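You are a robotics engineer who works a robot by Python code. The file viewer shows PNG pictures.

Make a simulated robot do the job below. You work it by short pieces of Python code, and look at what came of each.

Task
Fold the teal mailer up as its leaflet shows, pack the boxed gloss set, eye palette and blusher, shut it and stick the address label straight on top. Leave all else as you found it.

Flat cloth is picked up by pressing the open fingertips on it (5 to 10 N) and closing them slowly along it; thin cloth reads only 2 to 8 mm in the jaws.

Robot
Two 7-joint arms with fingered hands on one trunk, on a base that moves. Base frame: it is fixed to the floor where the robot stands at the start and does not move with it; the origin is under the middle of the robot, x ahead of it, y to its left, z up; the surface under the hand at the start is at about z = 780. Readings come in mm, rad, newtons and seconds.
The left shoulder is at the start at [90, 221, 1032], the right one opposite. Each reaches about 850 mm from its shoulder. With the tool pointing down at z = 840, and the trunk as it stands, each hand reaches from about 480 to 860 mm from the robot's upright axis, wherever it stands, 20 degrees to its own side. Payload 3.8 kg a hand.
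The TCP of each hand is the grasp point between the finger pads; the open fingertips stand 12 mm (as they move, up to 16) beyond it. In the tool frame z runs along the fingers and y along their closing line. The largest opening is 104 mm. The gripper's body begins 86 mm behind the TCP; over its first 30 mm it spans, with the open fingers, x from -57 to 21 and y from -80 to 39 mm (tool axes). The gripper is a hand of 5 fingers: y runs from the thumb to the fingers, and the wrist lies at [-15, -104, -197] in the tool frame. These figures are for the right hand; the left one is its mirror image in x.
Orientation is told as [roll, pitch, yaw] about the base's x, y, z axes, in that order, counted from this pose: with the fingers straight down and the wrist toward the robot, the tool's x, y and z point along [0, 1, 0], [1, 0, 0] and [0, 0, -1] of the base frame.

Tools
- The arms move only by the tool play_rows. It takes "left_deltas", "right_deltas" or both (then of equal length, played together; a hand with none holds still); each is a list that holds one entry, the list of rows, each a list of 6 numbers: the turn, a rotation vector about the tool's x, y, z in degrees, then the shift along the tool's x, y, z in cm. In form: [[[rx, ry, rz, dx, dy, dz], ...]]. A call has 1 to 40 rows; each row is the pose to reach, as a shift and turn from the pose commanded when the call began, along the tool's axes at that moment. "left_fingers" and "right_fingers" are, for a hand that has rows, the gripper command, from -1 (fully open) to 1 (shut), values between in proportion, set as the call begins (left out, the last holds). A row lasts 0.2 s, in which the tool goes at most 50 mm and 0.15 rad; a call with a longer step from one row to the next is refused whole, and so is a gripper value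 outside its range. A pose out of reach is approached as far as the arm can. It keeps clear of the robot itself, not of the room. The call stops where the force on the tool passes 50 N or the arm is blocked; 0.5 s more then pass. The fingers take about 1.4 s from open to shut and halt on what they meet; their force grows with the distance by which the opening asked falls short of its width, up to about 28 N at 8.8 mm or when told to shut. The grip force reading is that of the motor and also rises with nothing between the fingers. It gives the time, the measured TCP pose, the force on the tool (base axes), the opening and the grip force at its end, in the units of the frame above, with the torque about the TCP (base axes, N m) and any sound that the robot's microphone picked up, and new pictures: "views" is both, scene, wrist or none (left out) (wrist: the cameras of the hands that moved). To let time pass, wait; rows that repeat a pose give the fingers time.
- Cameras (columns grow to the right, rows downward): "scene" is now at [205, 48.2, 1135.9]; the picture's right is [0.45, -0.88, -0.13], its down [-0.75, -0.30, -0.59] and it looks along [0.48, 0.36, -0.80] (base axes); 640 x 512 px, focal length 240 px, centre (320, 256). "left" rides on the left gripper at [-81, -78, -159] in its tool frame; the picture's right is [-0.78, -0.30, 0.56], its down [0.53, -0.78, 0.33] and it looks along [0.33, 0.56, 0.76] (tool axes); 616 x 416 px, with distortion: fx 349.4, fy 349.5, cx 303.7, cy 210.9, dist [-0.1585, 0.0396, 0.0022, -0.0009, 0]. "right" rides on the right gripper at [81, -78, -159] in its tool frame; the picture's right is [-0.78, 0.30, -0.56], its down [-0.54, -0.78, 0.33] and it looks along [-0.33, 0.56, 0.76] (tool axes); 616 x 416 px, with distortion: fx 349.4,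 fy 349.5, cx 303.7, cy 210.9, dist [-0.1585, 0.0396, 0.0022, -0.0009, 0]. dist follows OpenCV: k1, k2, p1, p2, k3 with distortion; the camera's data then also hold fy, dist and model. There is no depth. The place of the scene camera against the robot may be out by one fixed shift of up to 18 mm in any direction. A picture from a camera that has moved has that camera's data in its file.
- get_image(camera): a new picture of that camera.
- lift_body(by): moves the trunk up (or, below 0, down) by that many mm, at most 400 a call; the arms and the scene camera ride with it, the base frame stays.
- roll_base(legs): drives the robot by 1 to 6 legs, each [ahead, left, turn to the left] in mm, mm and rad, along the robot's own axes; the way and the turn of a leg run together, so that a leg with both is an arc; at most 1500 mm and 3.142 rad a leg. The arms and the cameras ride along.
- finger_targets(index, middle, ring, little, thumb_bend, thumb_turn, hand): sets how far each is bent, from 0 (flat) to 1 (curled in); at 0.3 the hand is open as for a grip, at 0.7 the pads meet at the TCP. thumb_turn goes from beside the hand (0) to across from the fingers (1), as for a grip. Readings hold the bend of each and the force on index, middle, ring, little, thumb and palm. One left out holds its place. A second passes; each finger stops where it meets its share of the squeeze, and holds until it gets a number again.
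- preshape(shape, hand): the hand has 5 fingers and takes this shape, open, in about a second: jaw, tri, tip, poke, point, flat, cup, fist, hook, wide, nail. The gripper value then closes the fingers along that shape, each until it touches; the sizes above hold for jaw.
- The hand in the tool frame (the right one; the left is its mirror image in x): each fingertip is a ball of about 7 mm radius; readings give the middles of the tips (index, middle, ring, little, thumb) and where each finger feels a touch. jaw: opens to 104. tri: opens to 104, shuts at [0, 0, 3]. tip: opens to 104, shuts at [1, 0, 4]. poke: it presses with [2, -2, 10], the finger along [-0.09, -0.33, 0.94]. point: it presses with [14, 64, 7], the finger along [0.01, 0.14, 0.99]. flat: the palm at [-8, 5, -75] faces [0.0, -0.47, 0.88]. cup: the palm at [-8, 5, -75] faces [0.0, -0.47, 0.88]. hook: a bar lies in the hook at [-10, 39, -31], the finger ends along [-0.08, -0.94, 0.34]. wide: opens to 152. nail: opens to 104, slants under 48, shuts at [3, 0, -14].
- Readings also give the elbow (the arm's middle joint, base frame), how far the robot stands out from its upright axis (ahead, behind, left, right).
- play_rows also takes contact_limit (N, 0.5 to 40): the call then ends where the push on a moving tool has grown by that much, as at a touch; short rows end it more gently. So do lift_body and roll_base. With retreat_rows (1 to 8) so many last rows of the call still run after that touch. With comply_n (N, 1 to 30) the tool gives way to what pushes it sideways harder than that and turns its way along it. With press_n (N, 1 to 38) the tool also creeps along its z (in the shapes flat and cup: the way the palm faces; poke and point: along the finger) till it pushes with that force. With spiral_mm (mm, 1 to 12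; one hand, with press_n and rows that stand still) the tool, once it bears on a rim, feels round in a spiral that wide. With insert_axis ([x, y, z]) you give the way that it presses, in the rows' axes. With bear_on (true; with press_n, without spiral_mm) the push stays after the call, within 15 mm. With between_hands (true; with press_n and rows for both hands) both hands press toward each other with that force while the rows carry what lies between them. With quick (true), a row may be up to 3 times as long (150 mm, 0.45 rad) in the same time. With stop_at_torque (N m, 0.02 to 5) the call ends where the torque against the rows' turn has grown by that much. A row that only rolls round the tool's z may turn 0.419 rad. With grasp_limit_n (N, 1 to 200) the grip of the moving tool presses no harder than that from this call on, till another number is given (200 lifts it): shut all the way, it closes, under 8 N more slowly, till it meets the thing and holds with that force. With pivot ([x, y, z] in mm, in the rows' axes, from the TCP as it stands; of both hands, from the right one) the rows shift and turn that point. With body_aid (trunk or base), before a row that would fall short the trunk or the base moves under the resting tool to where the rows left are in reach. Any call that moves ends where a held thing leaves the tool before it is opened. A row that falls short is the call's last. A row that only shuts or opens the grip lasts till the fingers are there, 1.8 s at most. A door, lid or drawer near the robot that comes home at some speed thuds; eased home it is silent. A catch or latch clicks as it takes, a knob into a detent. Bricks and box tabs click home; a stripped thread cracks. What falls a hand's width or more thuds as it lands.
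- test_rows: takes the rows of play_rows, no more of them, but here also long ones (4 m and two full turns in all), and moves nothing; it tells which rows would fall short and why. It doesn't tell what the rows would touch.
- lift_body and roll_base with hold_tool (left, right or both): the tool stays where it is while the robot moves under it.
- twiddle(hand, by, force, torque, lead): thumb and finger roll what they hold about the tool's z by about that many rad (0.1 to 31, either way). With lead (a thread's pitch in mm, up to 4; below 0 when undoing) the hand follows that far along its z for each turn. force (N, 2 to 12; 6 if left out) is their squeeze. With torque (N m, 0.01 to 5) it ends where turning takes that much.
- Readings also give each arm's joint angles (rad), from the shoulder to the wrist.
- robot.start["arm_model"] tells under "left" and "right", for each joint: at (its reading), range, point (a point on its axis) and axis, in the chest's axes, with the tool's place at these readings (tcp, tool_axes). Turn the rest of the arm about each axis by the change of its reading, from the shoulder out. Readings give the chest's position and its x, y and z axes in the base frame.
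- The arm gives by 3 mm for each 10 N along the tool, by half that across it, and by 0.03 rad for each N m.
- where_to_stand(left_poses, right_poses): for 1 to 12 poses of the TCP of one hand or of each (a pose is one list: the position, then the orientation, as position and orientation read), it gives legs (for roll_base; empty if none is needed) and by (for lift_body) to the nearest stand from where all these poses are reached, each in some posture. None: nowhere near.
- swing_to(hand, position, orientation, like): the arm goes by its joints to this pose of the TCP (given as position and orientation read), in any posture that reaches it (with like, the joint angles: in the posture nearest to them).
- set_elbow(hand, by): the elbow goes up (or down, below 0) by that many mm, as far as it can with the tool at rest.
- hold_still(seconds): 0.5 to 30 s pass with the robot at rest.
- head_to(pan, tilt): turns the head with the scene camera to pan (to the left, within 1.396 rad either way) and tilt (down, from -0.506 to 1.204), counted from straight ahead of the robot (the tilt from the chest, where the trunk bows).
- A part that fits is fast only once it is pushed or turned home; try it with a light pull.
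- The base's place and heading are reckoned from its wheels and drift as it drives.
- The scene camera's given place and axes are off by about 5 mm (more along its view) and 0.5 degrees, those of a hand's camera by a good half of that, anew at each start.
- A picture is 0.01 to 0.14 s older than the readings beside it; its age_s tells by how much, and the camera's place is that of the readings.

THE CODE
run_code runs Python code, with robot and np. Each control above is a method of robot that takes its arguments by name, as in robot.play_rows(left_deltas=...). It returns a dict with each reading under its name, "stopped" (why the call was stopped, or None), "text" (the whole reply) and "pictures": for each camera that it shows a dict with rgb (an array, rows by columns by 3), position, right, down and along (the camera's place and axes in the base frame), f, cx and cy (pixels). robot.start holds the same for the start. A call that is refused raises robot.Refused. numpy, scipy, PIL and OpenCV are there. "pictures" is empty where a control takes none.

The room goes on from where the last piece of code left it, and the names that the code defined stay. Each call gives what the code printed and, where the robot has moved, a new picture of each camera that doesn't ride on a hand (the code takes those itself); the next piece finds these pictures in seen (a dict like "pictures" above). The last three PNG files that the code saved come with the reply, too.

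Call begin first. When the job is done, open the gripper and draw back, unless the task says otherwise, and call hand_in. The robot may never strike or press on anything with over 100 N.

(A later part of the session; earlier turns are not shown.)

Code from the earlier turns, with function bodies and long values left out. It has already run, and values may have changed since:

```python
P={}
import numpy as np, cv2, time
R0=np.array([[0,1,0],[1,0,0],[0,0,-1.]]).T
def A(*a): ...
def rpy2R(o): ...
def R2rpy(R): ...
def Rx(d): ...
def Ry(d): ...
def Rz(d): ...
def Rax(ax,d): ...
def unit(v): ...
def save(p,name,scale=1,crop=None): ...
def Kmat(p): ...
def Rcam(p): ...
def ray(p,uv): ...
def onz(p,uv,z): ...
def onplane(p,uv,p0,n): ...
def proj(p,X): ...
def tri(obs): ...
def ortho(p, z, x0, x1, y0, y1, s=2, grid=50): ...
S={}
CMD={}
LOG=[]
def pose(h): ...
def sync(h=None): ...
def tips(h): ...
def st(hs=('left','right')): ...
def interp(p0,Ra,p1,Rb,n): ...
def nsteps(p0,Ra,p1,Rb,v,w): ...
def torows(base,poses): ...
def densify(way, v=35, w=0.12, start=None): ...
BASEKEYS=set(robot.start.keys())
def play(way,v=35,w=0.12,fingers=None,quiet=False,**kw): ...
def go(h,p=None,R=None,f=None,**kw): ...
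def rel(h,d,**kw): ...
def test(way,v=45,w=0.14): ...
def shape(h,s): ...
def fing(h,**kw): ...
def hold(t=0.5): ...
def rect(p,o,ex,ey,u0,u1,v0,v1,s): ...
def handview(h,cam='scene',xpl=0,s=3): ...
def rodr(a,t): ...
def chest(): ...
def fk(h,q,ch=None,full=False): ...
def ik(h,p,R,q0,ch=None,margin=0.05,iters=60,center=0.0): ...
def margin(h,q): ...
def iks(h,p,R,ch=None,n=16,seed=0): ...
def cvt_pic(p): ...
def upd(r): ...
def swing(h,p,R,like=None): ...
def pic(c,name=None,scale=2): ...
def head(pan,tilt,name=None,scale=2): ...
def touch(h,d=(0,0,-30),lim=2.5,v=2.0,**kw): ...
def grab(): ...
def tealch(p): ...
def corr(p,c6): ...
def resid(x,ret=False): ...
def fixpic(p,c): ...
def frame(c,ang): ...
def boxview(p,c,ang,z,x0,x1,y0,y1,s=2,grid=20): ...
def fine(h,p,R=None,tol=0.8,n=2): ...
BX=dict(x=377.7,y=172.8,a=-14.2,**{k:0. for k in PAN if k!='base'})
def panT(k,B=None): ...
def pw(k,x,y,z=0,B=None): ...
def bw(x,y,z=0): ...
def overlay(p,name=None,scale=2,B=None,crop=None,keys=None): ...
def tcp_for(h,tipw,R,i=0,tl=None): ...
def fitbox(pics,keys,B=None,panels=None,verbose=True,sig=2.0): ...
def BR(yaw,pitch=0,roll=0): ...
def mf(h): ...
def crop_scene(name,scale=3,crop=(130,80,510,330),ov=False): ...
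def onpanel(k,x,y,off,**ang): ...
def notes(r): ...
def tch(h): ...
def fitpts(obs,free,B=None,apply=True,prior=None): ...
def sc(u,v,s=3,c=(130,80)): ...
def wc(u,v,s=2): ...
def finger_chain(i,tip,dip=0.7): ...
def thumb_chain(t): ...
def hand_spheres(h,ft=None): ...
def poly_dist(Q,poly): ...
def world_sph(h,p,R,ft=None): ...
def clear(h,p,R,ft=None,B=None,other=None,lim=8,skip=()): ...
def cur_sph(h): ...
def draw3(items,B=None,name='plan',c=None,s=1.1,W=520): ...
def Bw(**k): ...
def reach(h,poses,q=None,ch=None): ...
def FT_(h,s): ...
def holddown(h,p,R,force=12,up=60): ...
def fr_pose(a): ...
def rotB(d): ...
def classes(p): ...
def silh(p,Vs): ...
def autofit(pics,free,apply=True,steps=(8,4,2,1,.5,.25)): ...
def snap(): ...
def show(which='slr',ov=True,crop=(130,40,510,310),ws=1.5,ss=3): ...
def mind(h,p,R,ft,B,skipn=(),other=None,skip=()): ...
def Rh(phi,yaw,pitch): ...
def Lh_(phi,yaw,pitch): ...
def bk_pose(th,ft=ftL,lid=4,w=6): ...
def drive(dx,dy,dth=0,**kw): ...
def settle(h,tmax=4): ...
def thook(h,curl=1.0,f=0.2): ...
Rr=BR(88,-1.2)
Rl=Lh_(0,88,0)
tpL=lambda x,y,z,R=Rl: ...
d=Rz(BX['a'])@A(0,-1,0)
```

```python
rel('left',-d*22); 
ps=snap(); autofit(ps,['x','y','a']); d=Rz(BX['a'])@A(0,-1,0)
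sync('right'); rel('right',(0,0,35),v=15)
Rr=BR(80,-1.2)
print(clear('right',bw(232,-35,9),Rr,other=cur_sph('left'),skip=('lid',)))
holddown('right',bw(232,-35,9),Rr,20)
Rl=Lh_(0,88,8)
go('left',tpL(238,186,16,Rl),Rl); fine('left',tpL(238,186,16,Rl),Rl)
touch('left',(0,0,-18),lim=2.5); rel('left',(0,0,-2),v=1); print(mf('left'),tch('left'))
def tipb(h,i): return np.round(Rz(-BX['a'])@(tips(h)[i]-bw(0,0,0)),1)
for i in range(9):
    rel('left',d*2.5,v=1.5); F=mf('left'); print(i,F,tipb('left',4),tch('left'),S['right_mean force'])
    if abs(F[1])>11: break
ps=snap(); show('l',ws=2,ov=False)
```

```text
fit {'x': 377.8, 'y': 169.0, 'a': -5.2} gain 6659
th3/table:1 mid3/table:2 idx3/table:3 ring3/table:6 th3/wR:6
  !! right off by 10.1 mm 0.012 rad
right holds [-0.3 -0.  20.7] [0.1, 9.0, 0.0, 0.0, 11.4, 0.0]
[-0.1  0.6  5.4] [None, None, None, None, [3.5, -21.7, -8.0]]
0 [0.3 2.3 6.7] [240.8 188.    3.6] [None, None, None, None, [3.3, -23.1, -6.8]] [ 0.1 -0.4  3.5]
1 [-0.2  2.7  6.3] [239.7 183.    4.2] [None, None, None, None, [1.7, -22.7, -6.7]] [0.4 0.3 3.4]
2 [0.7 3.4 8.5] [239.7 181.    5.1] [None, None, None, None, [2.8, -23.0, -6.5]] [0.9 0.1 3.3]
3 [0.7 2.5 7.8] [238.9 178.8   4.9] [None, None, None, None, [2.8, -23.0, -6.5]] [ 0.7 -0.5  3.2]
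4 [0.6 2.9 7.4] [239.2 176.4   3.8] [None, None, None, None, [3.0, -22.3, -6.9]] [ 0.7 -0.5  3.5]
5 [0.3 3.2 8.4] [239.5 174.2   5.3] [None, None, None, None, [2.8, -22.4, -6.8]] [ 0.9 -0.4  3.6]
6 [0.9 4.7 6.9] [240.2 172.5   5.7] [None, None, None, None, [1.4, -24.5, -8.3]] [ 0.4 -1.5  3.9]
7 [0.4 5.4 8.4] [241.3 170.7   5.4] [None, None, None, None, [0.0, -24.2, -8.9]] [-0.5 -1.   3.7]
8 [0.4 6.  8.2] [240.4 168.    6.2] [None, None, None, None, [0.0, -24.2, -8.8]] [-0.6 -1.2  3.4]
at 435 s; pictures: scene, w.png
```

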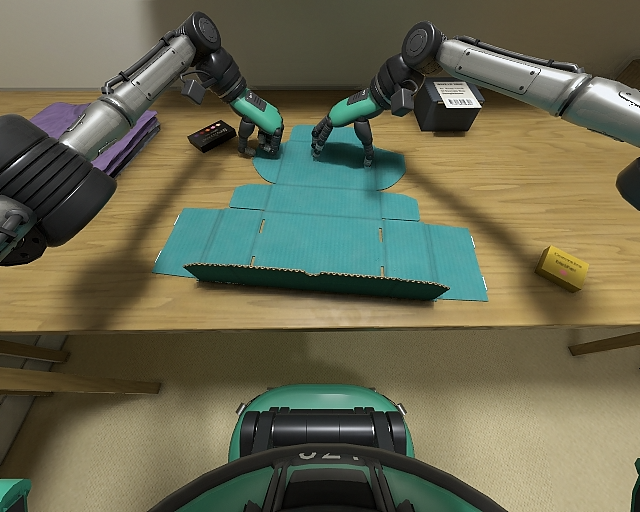

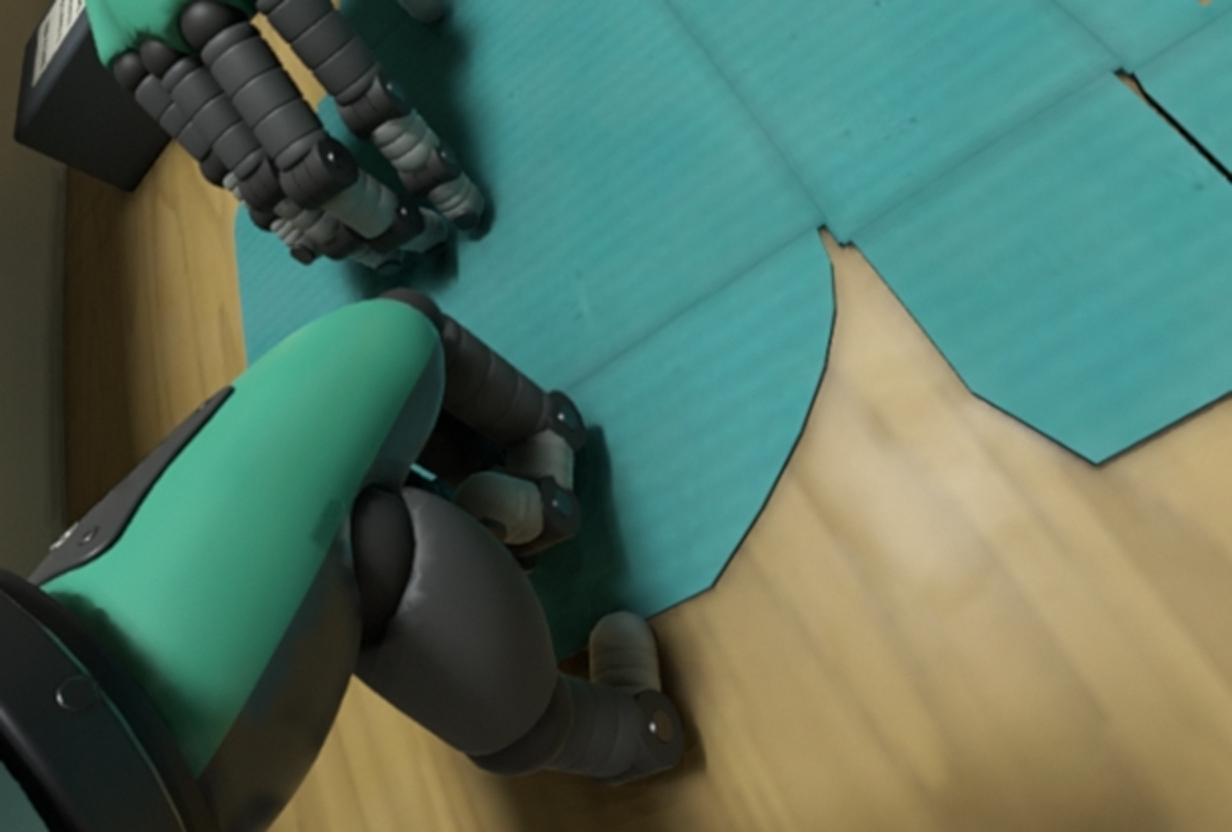

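```python
def bear(h,n):
    r=upd(robot.play_rows(**{h+'_deltas':[[[0.]*6]*5]},press_n=n,bear_on=True)); notes(r); CMD[h]=pose(h); print(h,'bears',mf(h),S[h+'_finger forces'])
bear('right',22)
for i in range(6):
    rel('left',d*2.0,v=1.5); F=mf('left'); print(i,F,tipb('left',4),tch('left'),S['right_mean force'])
    if abs(F[1])>13: break
ps=snap(); show('l',ws=2,ov=False)
```

```text
>> right_still pressing with: 22
  >> right_still pressing with: 22
right bears [-1.9 -2.  21.6] [0.1, 8.0, 0.0, 0.1, 13.6, 0.0]
  >> right_still pressing with: 22
  >> right_still pressing with: 22
0 [2.2 7.4 6.4] [240.3 167.6   4.5] [None, None, None, None, [0.3, -24.9, -8.9]] [-1.7 -2.3 20.8]
  >> right_still pressing with: 22
  >> right_still pressing with: 22
1 [2.3 9.1 6.7] [240.7 167.1   4. ] [None, None, None, None, [0.0, -26.8, -9.7]] [-0.5 -1.7 20.6]
  >> right_still pressing with: 22
  >> right_still pressing with: 22
2 [ 3.3 11.3  9. ] [241.3 169.3   5.8] [None, None, None, None, [-0.5, -26.9, -9.9]] [ 0.1 -1.8 20.7]
  >> right_still pressing with: 22
  >> right_still pressing with: 22
3 [ 3.4 13.4  9.7] [241.1 168.1   4.6] [None, None, None, None, [0.4, -27.8, -7.5]] [ 0.7 -2.2 20.7]
at 445 s; pictures: scene, w.png
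```

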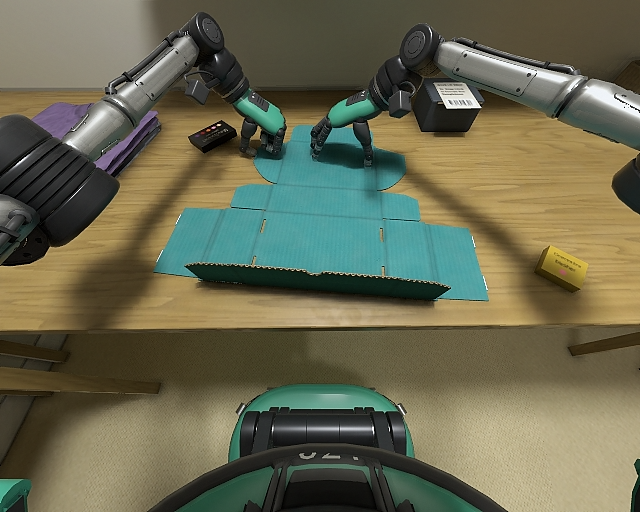

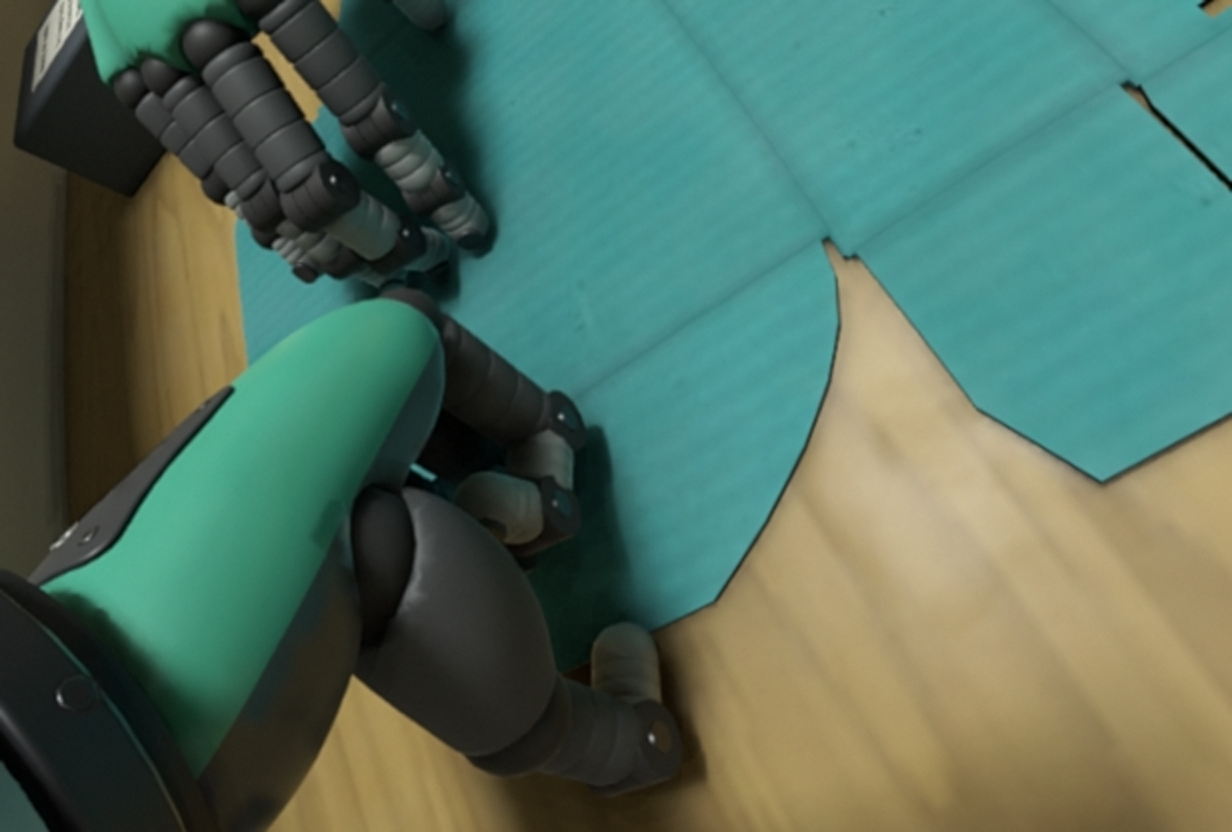

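```python
def notes(r):
    t=r.get('text','')
    ex=[l for l in t.split('\n') if l.split(':')[0] not in BASEKEYS and not any(k in l for k in('mean force','joints allow a turn','_touch:','still pressing')) and not l.startswith('stopped')]
    ex=[l for l in ex if l.strip() and not l.startswith('at ')]
    if ex: print('  >>',' | '.join(ex)[:900])
for i in range(7):
    rel('left',A(0,0,2.5),v=1); F=mf('left'); print(i,F,tipb('left',4),tch('left'),S['right_mean force'])
ps=snap(); show('ls',ws=2,ov=False,crop=(180,100,340,220),ss=6)
```

```text
0 [ 4.2 12.1  5.6] [239.8 165.6   5.6] [None, None, None, None, [0.1, -28.0, -7.1]] [-0.7 -2.4 22.2]
1 [2.5 9.9 2.1] [238.6 167.4   5.4] [None, None, None, None, [1.6, -29.1, -5.9]] [-1.2 -2.3 21.9]
2 [ 2.8  9.8 -0.1] [240.6 166.7   7.7] [None, None, None, None, [2.1, -27.0, -5.3]] [-1.6 -1.7 22.2]
3 [2.8 9.8 0.1] [240.  165.1  10.9] [None, None, None, None, [1.8, -28.2, -5.2]] [-1.8 -2.4 21.1]
  !! left off by 7.1 mm 0.002 rad
4 [ 2.4  8.7 -0.4] [239.7 165.8  12.9] [None, None, None, None, [3.5, -27.8, -5.6]] [-2.3 -2.1 21.5]
5 [ 2.5 10.7  0.3] [239.7 165.8  15.4] [None, None, None, None, [2.8, -27.7, -5.4]] [-2.4 -2.3 21.5]
6 [3.  8.9 0.1] [239.2 163.5  17.8] [None, None, None, None, [3.2, -28.3, -4.7]] [-2.4 -2.6 22.5]
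at 459 s; pictures: scene, s.png, w.png
```

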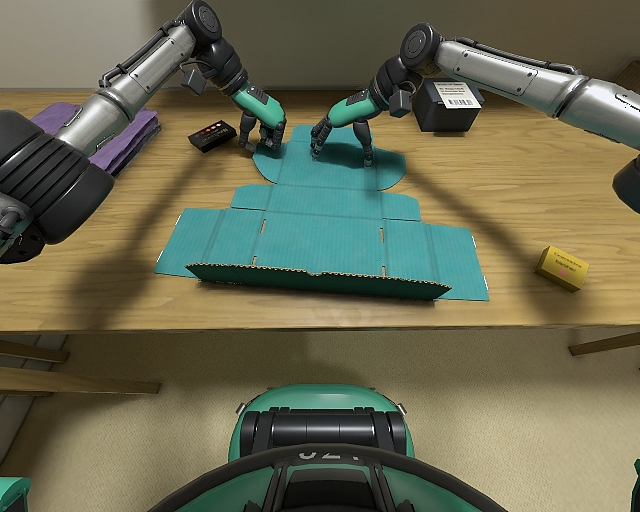

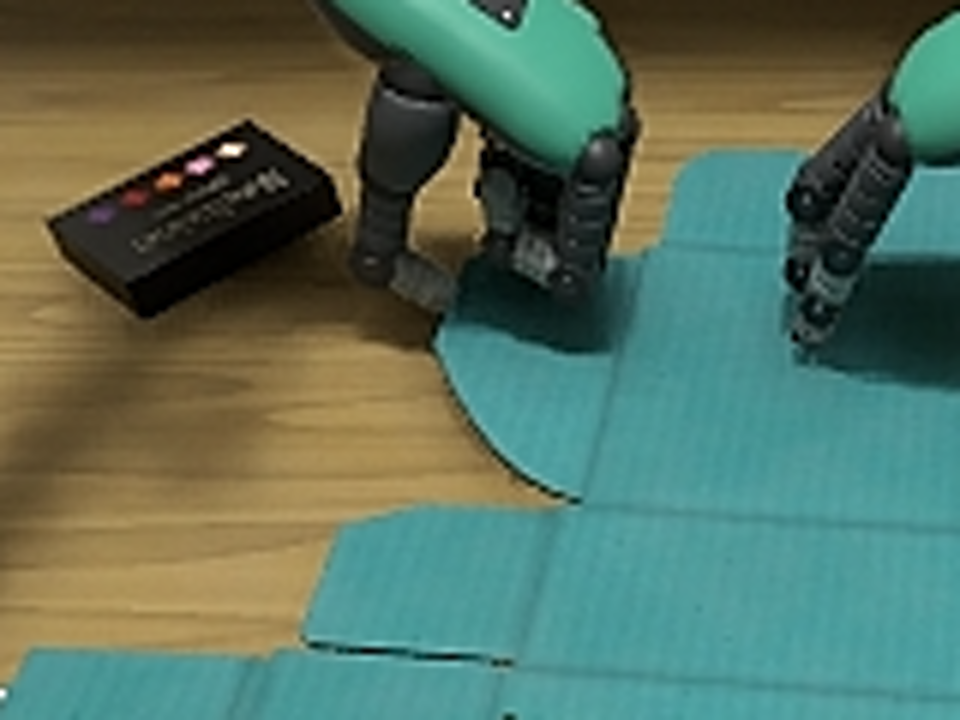

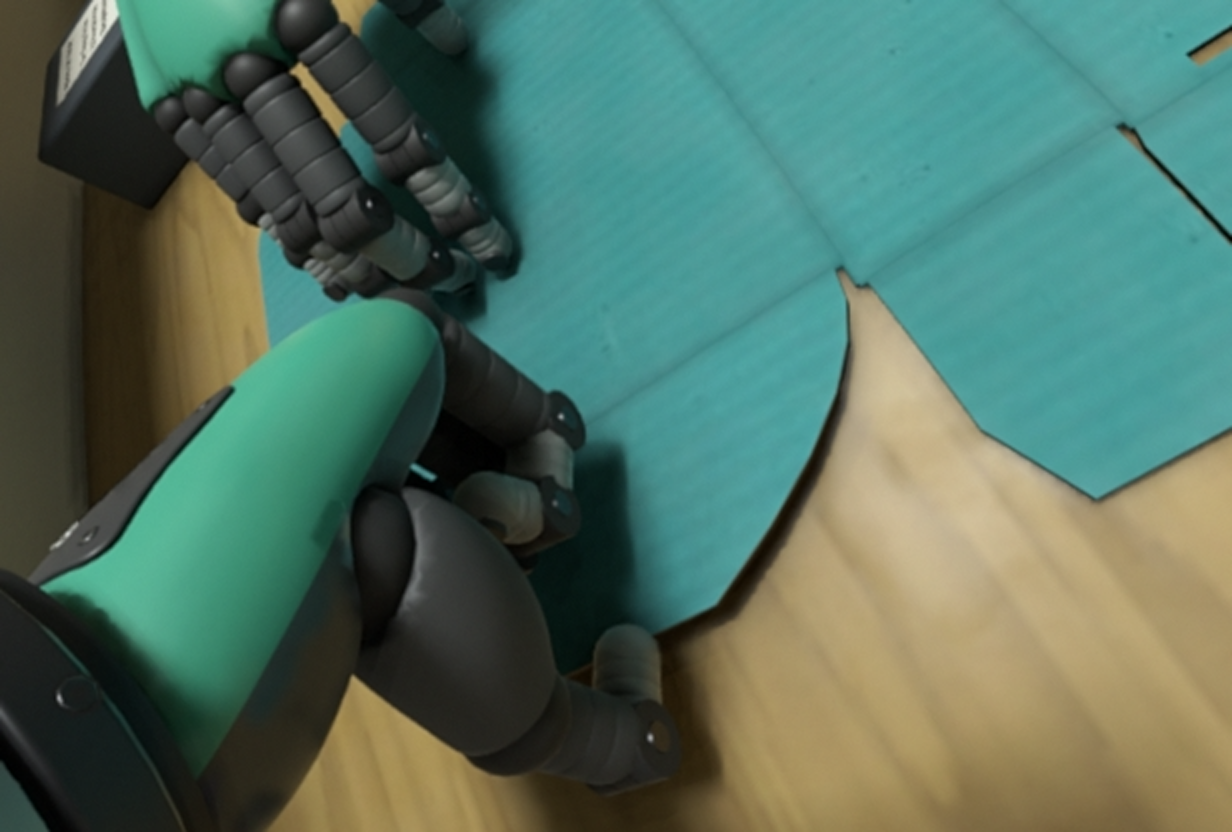

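```python
for i in range(6):
    rel('left',A(0,0,2.0)+d*1.5,v=1); F=mf('left'); print(i,F,tipb('left',4),tch('left'),S['left_finger forces'])
    if np.linalg.norm(F)<4: break
ps=snap(); show('ls',ws=2,ov=False,crop=(180,100,340,220),ss=6)
```

```text
0 [2.6 9.9 0.7] [240.1 163.8  19. ] [None, None, None, None, [2.9, -28.0, -4.4]] [0.0, 0.1, 0.1, 0.0, 10.7, 0.1]
1 [ 2.7 10.9  0.8] [238.6 163.4  21.3] [None, None, None, None, [2.3, -27.6, -5.4]] [0.0, 0.0, 0.0, 0.0, 11.6, 0.0]
2 [ 3.  11.7  1.7] [240.1 163.8  22.9] [None, None, None, None, [3.3, -29.4, -3.9]] [0.0, 0.0, 0.1, 0.0, 12.3, 0.0]
3 [ 3.  12.2  2.2] [239.  161.7  26. ] [None, None, None, None, [2.6, -28.7, -4.3]] [0.0, 0.0, 0.0, 0.0, 12.0, 0.0]
4 [ 2.4 13.1  3.4] [239.2 161.4  28.6] [None, None, None, None, [3.3, -29.2, -3.8]] [0.1, 0.0, 0.0, 0.1, 13.5, 0.0]
5 [ 3.7 13.5  3.6] [238.9 160.3  31.3] [None, None, None, None, [3.2, -29.0, -4.4]] [0.1, 0.1, 0.1, 0.1, 14.2, 0.0]
at 471 s; pictures: scene, s.png, w.png
```

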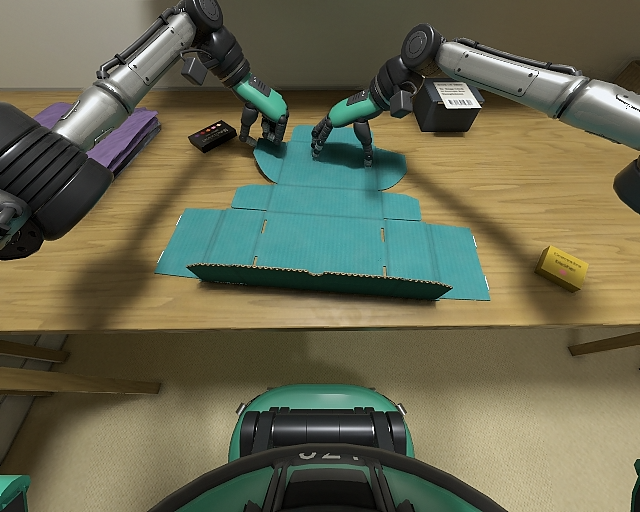

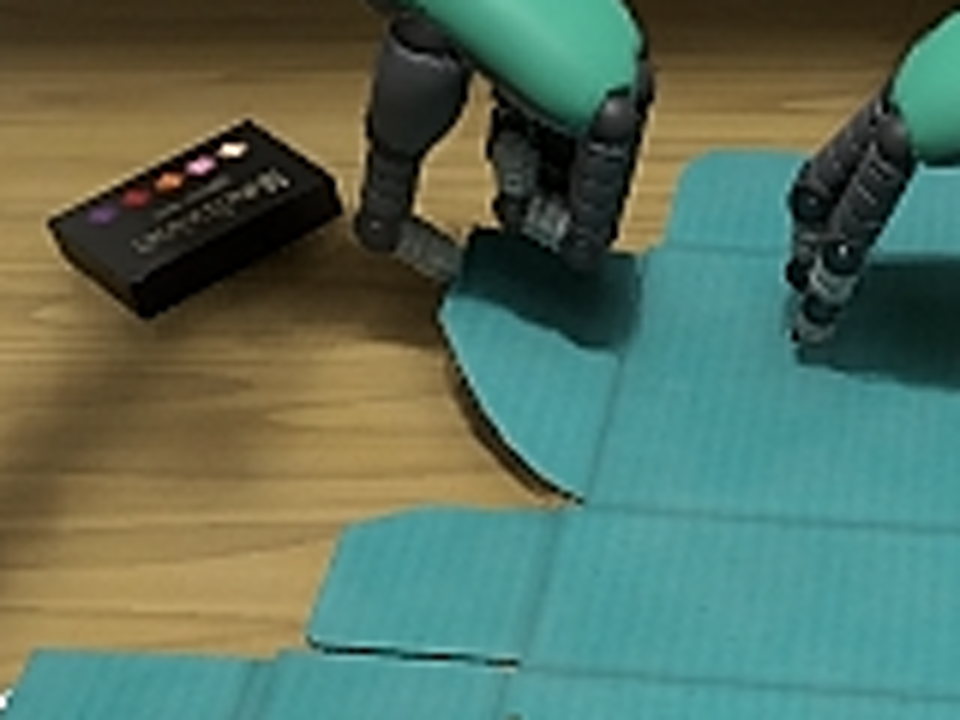

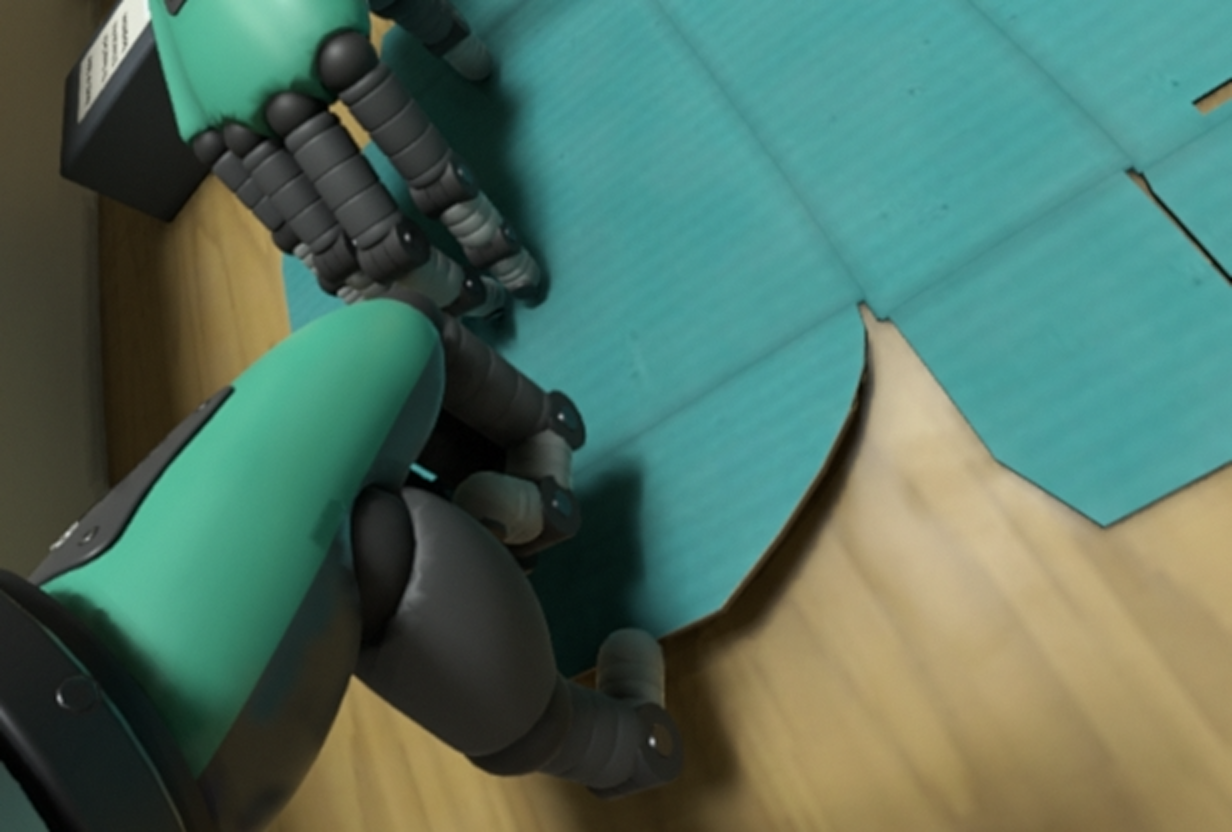

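```python
for i in range(3):
    rel('left',A(0,0,2.2)+d*0.6,v=1)
print(mf('left'),tipb('left',4))
for i in range(6):
    rel('left',-d*4+A(0,0,1.0),v=1.5); F=mf('left'); print(i,F,tipb('left',4))
    if np.linalg.norm(F)<1: break
rel('left',-d*12)
ps=snap(); BX['wL']=10; autofit(ps,['x','y','a','wL']); show('ls',ws=2,crop=(180,100,340,220),ss=6)
```

```text
[ 1.4 11.8  4.4] [239.1 156.   38.3]
0 [1.8 8.  3.1] [238.9 157.   39. ]
  !! left off by 6.3 mm 0.001 rad
1 [1.2 4.5 1. ] [239.8 155.5  38.7]
2 [-0.1  0.2  0. ] [238.3 157.   43.2]
fit {'x': 375.0, 'y': 162.0, 'a': -5.2, 'wL': 17.0} gain 6713
at 483 s; pictures: scene, s.png, w.png
```

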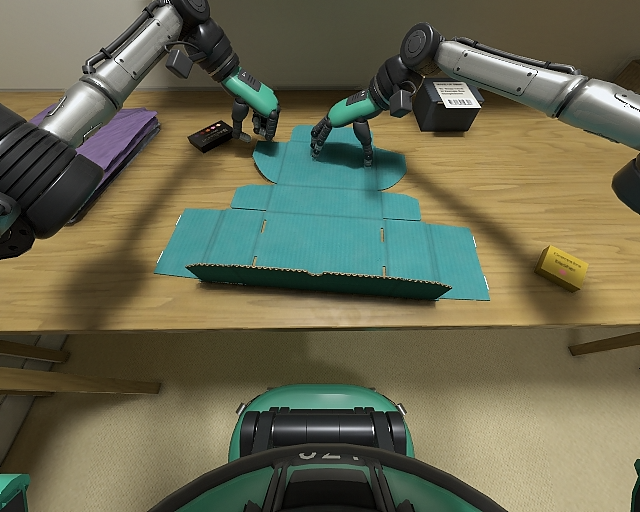

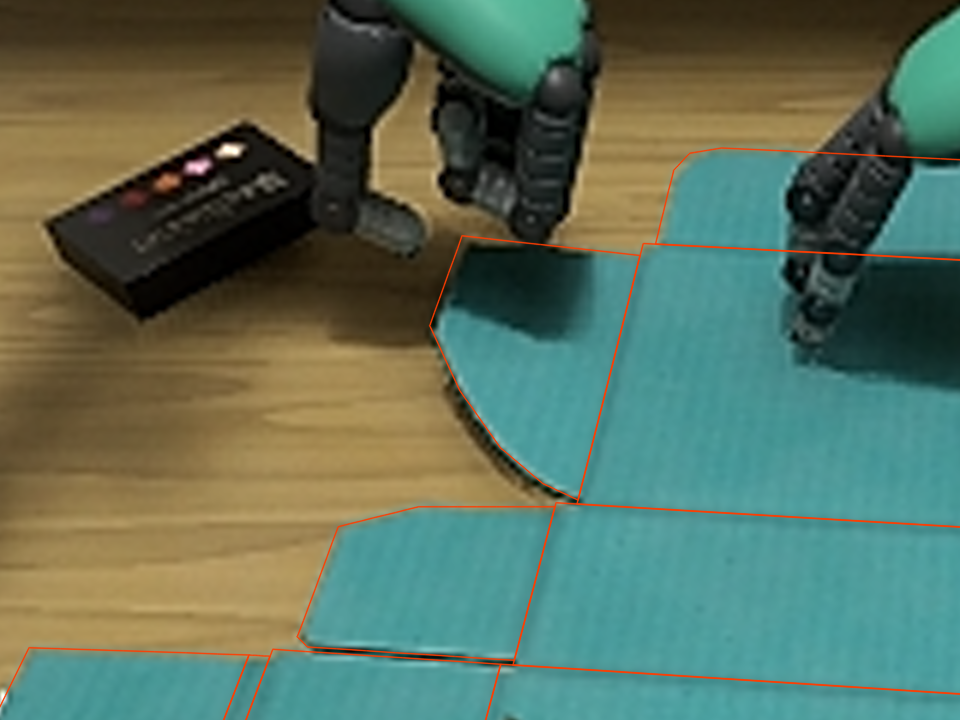

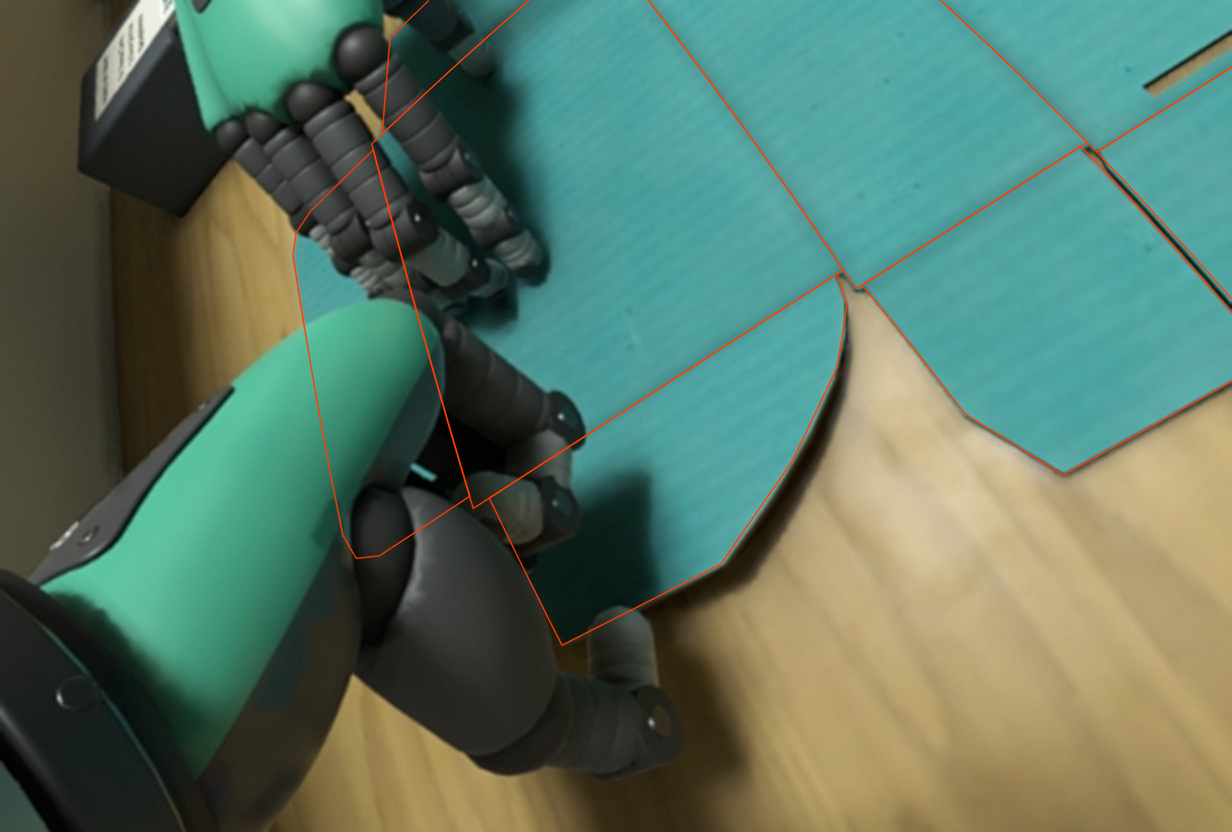

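```python
rel('left',A(0,0,70)-d*20)
fing('left',index=0,middle=0,ring=0,little=0,thumb_bend=0.0,thumb_turn=0.0); ftL=settle('left'); print(ftL.tolist())
def solve_off(h,R,ft,B,k,xy,names,gap=0.0,i=0):
    # slide fingertip i along the panel's outer normal until the named parts just touch panel k
    n=-panT(k,B)[0][:,2]; base=pw(k,xy[0],xy[1],0,B); Rk,t=panT(k,B)
    C,r,nm=hand_spheres(h,ft); m=np.isin(nm,names); off=0
    p=base-R@ft[i]; L=(p+C[m]@R.T-t)@Rk
    off=(L[:,2]+2.6+r[m]).max()+gap
    return p+n*off
FING=['idx3','mid3','ring3']
def bk2(th,ft=ftL,x=None,y=None):
    B=Bw(back=th,lid=min(th,15)/15*4,wL=22)
    R=Lh_(np.interp(th,[0,30,60,90,122],[0,18,28,25,25]),np.interp(th,[0,30,60,90,122],[88,88,92,100,105]),-15)
    x=np.interp(th,[0,40,90],[224,215,195]) if x is None else x
    y=np.interp(th,[0,8,20,60],[150,125,108,95]) if y is None else y
    return solve_off('left',R,ft,B,'lid',(x,y),FING),R,B
q=np.array(S['left_joint angles']); Rr=BR(88,-1.2); RH=world_sph('right',bw(0,0,9),Rr)
for th in [8,15,25,40,55,70,85,100,110,122]:
    p,R,B=bk2(th); q,e,er=ik('left',p,R,q,center=0.15)
    print(th,clear('left',p,R,ftL,B,lim=7,other=RH),'|',round(e),round(margin('left',q),2),fk('left',q,None,True)[2][[3,5]].round().tolist())
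draw3([world_sph('left',*bk2(70)[:2],ftL),RH],bk2(70)[2],s=0.75);
```

```text
!! left off by 3.5 mm 0.004 rad
[[-12.1, 95.4, -24.8], [11.3, 107.3, -20.1], [33.0, 98.3, -23.4], [53.8, 76.0, -37.4], [-107.0, -46.0, -89.5]]
8 idx3/table:-0 mid3/table:0 ring3/table:3 idx1/wL:6 idx2/wL:6 | 0 0.4 [[316.0, 465.0, 947.0], [640.0, 503.0, 904.0]]
15 idx1/wL:2 idx2/wL:3 lit1/wL:6 lit2/wL:7 | 0 0.51 [[298.0, 493.0, 928.0], [627.0, 494.0, 924.0]]
25 idx1/wL:-1 idx2/wL:-0 idx3/wL:4 lit1/wL:5 lit2/wL:6 idx3/lid:6 idx2/lid:6 | 0 0.59 [[280.0, 518.0, 916.0], [606.0, 487.0, 947.0]]
40 idx1/wL:-2 idx2/wL:-1 idx3/wL:2 idx2/lid:3 idx3/lid:3 | 0 0.63 [[261.0, 542.0, 911.0], [579.0, 484.0, 978.0]]
55 idx1/wL:-2 idx2/wL:-2 idx2/lid:0 idx3/lid:0 idx3/wL:0 | 0 0.67 [[242.0, 563.0, 909.0], [547.0, 481.0, 1002.0]]
70 idx2/lid:-0 idx2/wL:-0 idx3/lid:0 idx3/wL:0 idx1/wL:0 | 0 0.65 [[230.0, 579.0, 915.0], [525.0, 479.0, 1022.0]]
85 idx2/lid:-0 idx2/wL:-0 idx3/lid:0 idx3/wL:0 idx1/wL:5 | 0 0.61 [[220.0, 592.0, 922.0], [507.0, 477.0, 1034.0]]
100 idx3/lid:-0 idx2/lid:1 idx2/wL:1 idx3/wL:1 | 0 0.61 [[204.0, 606.0, 927.0], [486.0, 476.0, 1037.0]]
110 idx3/lid:-0 idx2/lid:3 idx2/wL:3 idx3/wL:3 | 0 0.62 [[192.0, 615.0, 929.0], [471.0, 475.0, 1035.0]]
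122 idx3/lid:0 idx3/wL:4 idx2/lid:5 idx2/wL:5 | 0 0.63 [[178.0, 623.0, 930.0], [454.0, 474.0, 1029.0]]
at 492 s; pictures: scene, plan.png
```

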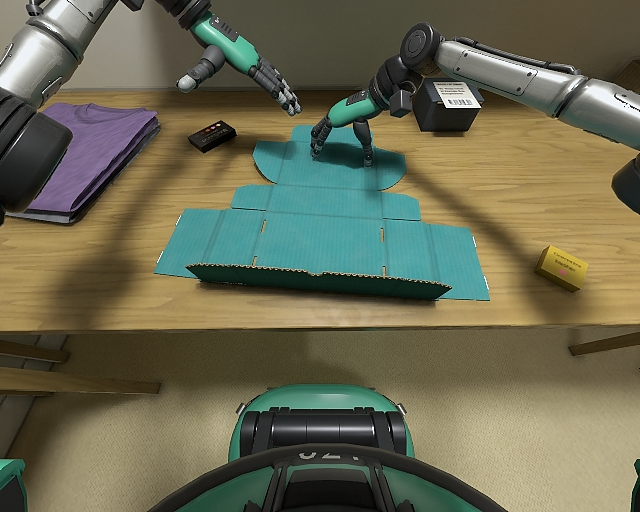

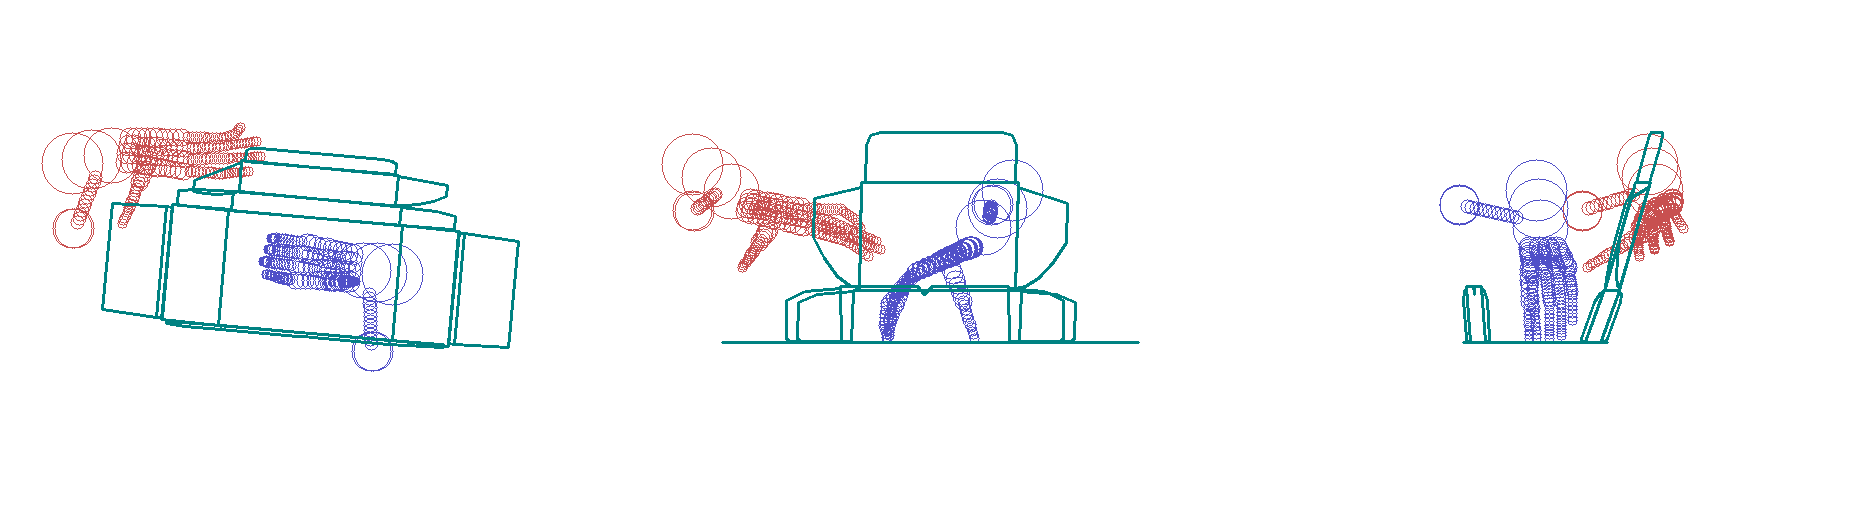

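```python
def unload(h,up=30):
    sync(h); rel(h,(0,0,8),v=4,quiet=True); hold(0.5); sync(h); rel(h,(0,0,up-8))
def pin(h,p,R,force=15,via=None):
    p=np.array(p,float)
    if via is not None: play({h:[(np.array(v,float),R) for v in via]})
    go(h,p+A(0,0,10),R); fine(h,p+A(0,0,8),R); go(h,p+A(0,0,1.5),R,v=4); bear(h,force)
unload('right',40)
Rr=BR(88,-1.5); pin('right',bw(0,5,9),Rr,16)
Rl=Lh_(0,88,-15)
tm=lambda x,y,z,R=Rl: tcp_for('left',bw(x,y,z),R,1)
print(clear('left',tm(243,186,6),Rl,lim=12))
play({'left':[(tm(243,190,70),Rl),(tm(243,188,16),Rl)]}); fine('left',tm(243,186,6.5),Rl); print(mf('left'),tipb('left',1),tipb('left',0))
go('left',tm(243,152,6.5),Rl,v=4); print(mf('left'),S['left_finger forces'],S['right_mean force'])
ps=snap(); show('ls',ws=2,crop=(120,60,420,260),ss=3.5)
```

```text
!! right off by 7.7 mm 0.007 rad
  !! right off by 4.7 mm 0.008 rad
right bears [-2.  -4.2 16.6] [0.0, 7.8, 0.0, 0.0, 9.2, 0.0]
mid3/table:2 ring3/table:3 idx3/table:4 mid2/table:9 ring2/table:11 lit3/table:11
  >> left hand out of reach, approached as far as the arm can: row 4 (row 4: the arm is stretched; short by 28.0 mm and 0.087 rad)
  !! left off by 70.8 mm 0.082 rad
  >> left hand out of reach, approached as far as the arm can: row 1 (row 1: the arm is stretched; short by 18.0 mm and 0.017 rad)
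  !! left off by 71.9 mm 0.075 rad
  >> left hand out of reach, approached as far as the arm can: row 1 (row 1: the arm is stretched; short by 19.0 mm and 0.017 rad)
  !! left off by 67.9 mm 0.068 rad
[-0.1  0.4  0.1] [243.3 164.9  65.2] [220.  175.3  68.4]
  >> left hand out of reach, approached as far as the arm can: row 9 (row 9: the arm is stretched; short by 5.0 mm and 0.0 rad)
  !! left off by 38.3 mm 0.036 rad
[ 0.3  0.1 -0.1] [0.0, 0.0, 0.0, 0.1, 0.0, 0.0] [-0.8 -4.  15.3]
at 510 s; pictures: scene, s.png, w.png
```

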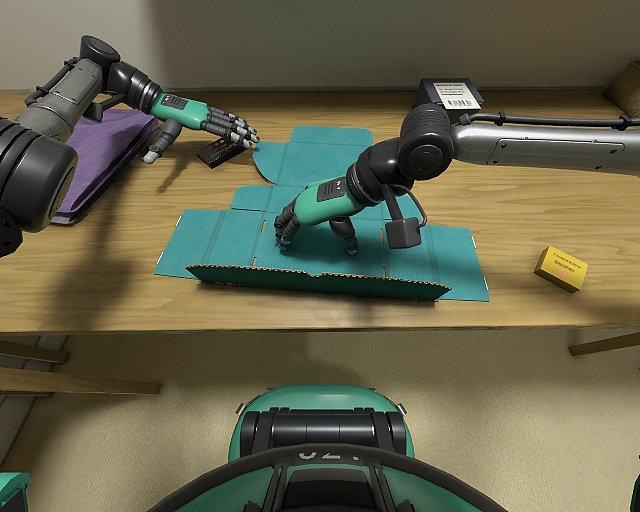

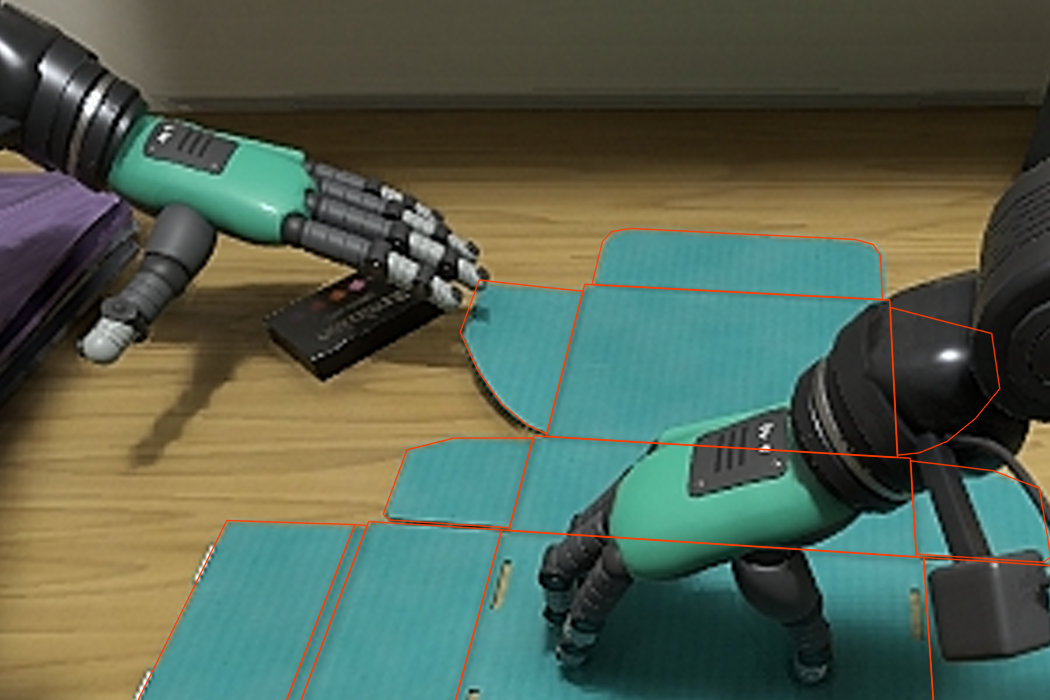

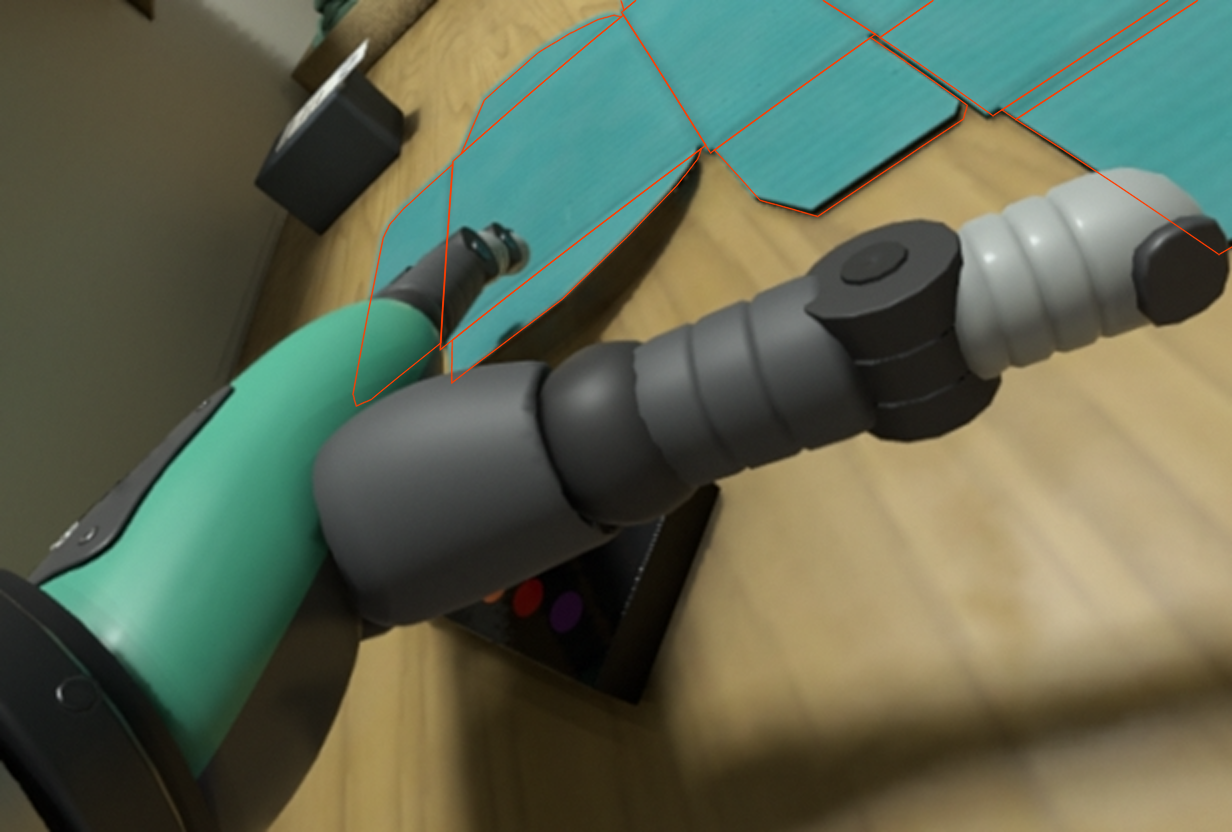

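```python
for t in LOG[-4:]:
    print([l for l in t.split('\n') if l.startswith(('left_position','left_orientation','left_wrist_force','left_joint','left_elbow','chest position','clock')) or l.split(':')[0] not in BASEKEYS])
st()
print(onz(P['wl'],wc(636,703),781), onz(P['s'],sc(322,380,3.5,(120,60)),781))
print(tips('left'))
C,r,n=cur_sph('left'); 
for nm in np.unique(n): i=np.argmin((C[:,2]-r)+1e4*(n!=nm)); print(nm,C[i],round(C[i,2]-r[i]-781))
```

```text
['clock: 503.9', 'left_position: [488.3, 564.3, 820.6]', 'left_orientation: [-0.001, -0.18, -1.334]', 'left_wrist_force: [-0.3, 0.8, -0.7]', 'left_joint angles: [1.749, 0.325, -0.932, 0.136, 1.765, -1.745, -1.761]', 'left_elbow: [195.2, 525.8, 1017.9]', 'left hand out of reach, approached as far as the arm can: row 4 (row 4: the arm is stretched; short by 28.0 mm and 0.087 rad)', 'right_still pressing with: 16', 'right_touch: [-, [-9.2, 61.6, 10.9], -, -, [3.1, -66.0, 7.1]]', "left joints allow a turn about the tool's z of: [0.0, 0.0]", 'chest position: [-34.8, 157.0, 1043.4]']
['clock: 504.7', 'left_position: [488.2, 564.9, 813.0]', 'left_orientation: [-0.001, -0.187, -1.337]', 'left_wrist_force: [0.6, 0.1, 0.2]', 'left_joint angles: [1.702, 0.36, -0.873, 0.216, 1.731, -1.737, -1.738]', 'left_elbow: [187.8, 535.4, 1005.6]', 'left hand out of reach, approached as far as the arm can: row 1 (row 1: the arm is stretched; short by 18.0 mm and 0.017 rad)', 'right_still pressing with: 16', 'right_touch: [-, [-8.8, 62.3, 10.2], -, -, [2.4, -65.0, 7.2]]', "left joints allow a turn about the tool's z of: [0.0, 0.0]", 'chest position: [-34.9, 155.3, 1043.8]']
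['clock: 505.5', 'left_position: [486.1, 565.9, 809.3]', 'left_orientation: [0.0, -0.194, -1.335]', 'left_wrist_force: [-0.4, 1.4, 0.4]', 'left_joint angles: [1.693, 0.361, -0.867, 0.211, 1.735, -1.735, -1.749]', 'left_elbow: [189.1, 535.9, 1006.2]', 'left hand out of reach, approached as far as the arm can: row 1 (row 1: the arm is stretched; short by 19.0 mm and 0.017 rad)', 'right_still pressing with: 16', 'right_touch: [-, [-8.7, 61.8, 12.3], -, -, [3.1, -65.1, 7.9]]', "left joints allow a turn about the tool's z of: [0.0, 0.0]", 'chest position: [-35.0, 155.3, 1043.8]']
['clock: 508.6', 'left_position: [486.1, 556.6, 781.5]', 'left_orientation: [-0.002, -0.226, -1.335]', 'left_wrist_force: [0.4, 0.0, -0.1]', 'left_joint angles: [1.634, 0.346, -0.77, 0.202, 1.67, -1.712, -1.784]', 'left_elbow: [188.2, 530.7, 993.1]', 'left hand out of reach, approached as far as the arm can: row 9 (row 9: the arm is stretched; short by 5.0 mm and 0.0 rad)', 'right_still pressing with: 16', 'right_touch: [-, [-9.6, 61.6, 10.8], -, -, [3.1, -66.6, 6.3]]', "left joints allow a turn about the tool's z of: [0.0, 0.0]", 'chest position: [-34.9, 155.4, 1043.8]']
L p [624.2 395.5 781.8] rpy [ -0.1 -12.9 -93. ] F [-0.1  0.6  0.2] op 167.8 ff [0.0, 0.0, 0.0, 0.1, 0.0, 0.0] q [1.63, 0.35, -0.77, 0.2, 1.67, -1.71, -1.78] elb [331.2 455.4 993.1]
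R p [376.7 166.5 791.9] rpy [-0.3 -1.9 83.1] F [-1.3 -3.9 15.8] op 92.9 ff [0.0, 7.4, 0.0, 0.0, 8.3, 0.0] q [1.82, 0.81, -1.68, 2.13, 1.58, -0.8, -0.18] elb [ 266.4 -256.3 1021.2]
[630.9 439.7 781. ] [590.4 400.1 781. ]
[[607.6 308.8 827.4]
 [629.9 296.3 824.5]
 [652.5 303.3 826.6]
 [674.6 327.  835.2]
 [521.  465.9 858.9]]
cam [541.4 527.2 933.3] 125
idx1 [611.  341.8 851.2] 62
idx2 [608.9 319.8 837.4] 49
idx3 [607.6 308.8 827.4] 39
lit1 [670.5 349.9 866.9] 77
lit2 [672.7 331.8 849.5] 61
lit3 [674.6 327.  835.2] 47
mid1 [631.8 339.  845.4] 56
mid2 [630.6 313.  832.7] 44
mid3 [629.9 296.3 824.5] 36
palm [615.3 394.3 868.4] 75
ring1 [651.6 342.8 848.3] 59
ring2 [652.1 318.  835.1] 47
ring3 [652.5 303.3 826.6] 39
th1 [621.9 442.2 863.5] 68
th2 [546.2 460.  860.1] 71
th3 [521.  465.9 858.9] 71
wrist [644.6 491.6 909.3] 90
at 510 s; pictures: none, as the robot has not moved
```

```python
print(onz(P['s'],[203,152],781))
go('left',A(560,400,900),Rz(-75)@Ry(-10)@R0); st('left')
ps=snap(); 
save(np.hstack([ortho(P['s'],790,500,800,280,580,2.5),ortho(P['wl'],790,500,800,280,580,2.5)]),'o.png'); show('s',ov=False,crop=(120,60,420,260),ss=3.5)
```

```text
[647.4 433.1 781. ]
L p [559.7 402.8 900.6] rpy [ -0.2  -9.6 -75.1] F [-0.7 -0.3  0.3] op 167.8 ff [0.1, 0.1, 0.1, 0.1, 0.1, 0.0] q [1.31, 0.85, -0.58, 1.38, 1.77, -1.55, -0.9] elb [243.  589.3 948.4]
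at 514 s; pictures: scene, o.png, s.png
```

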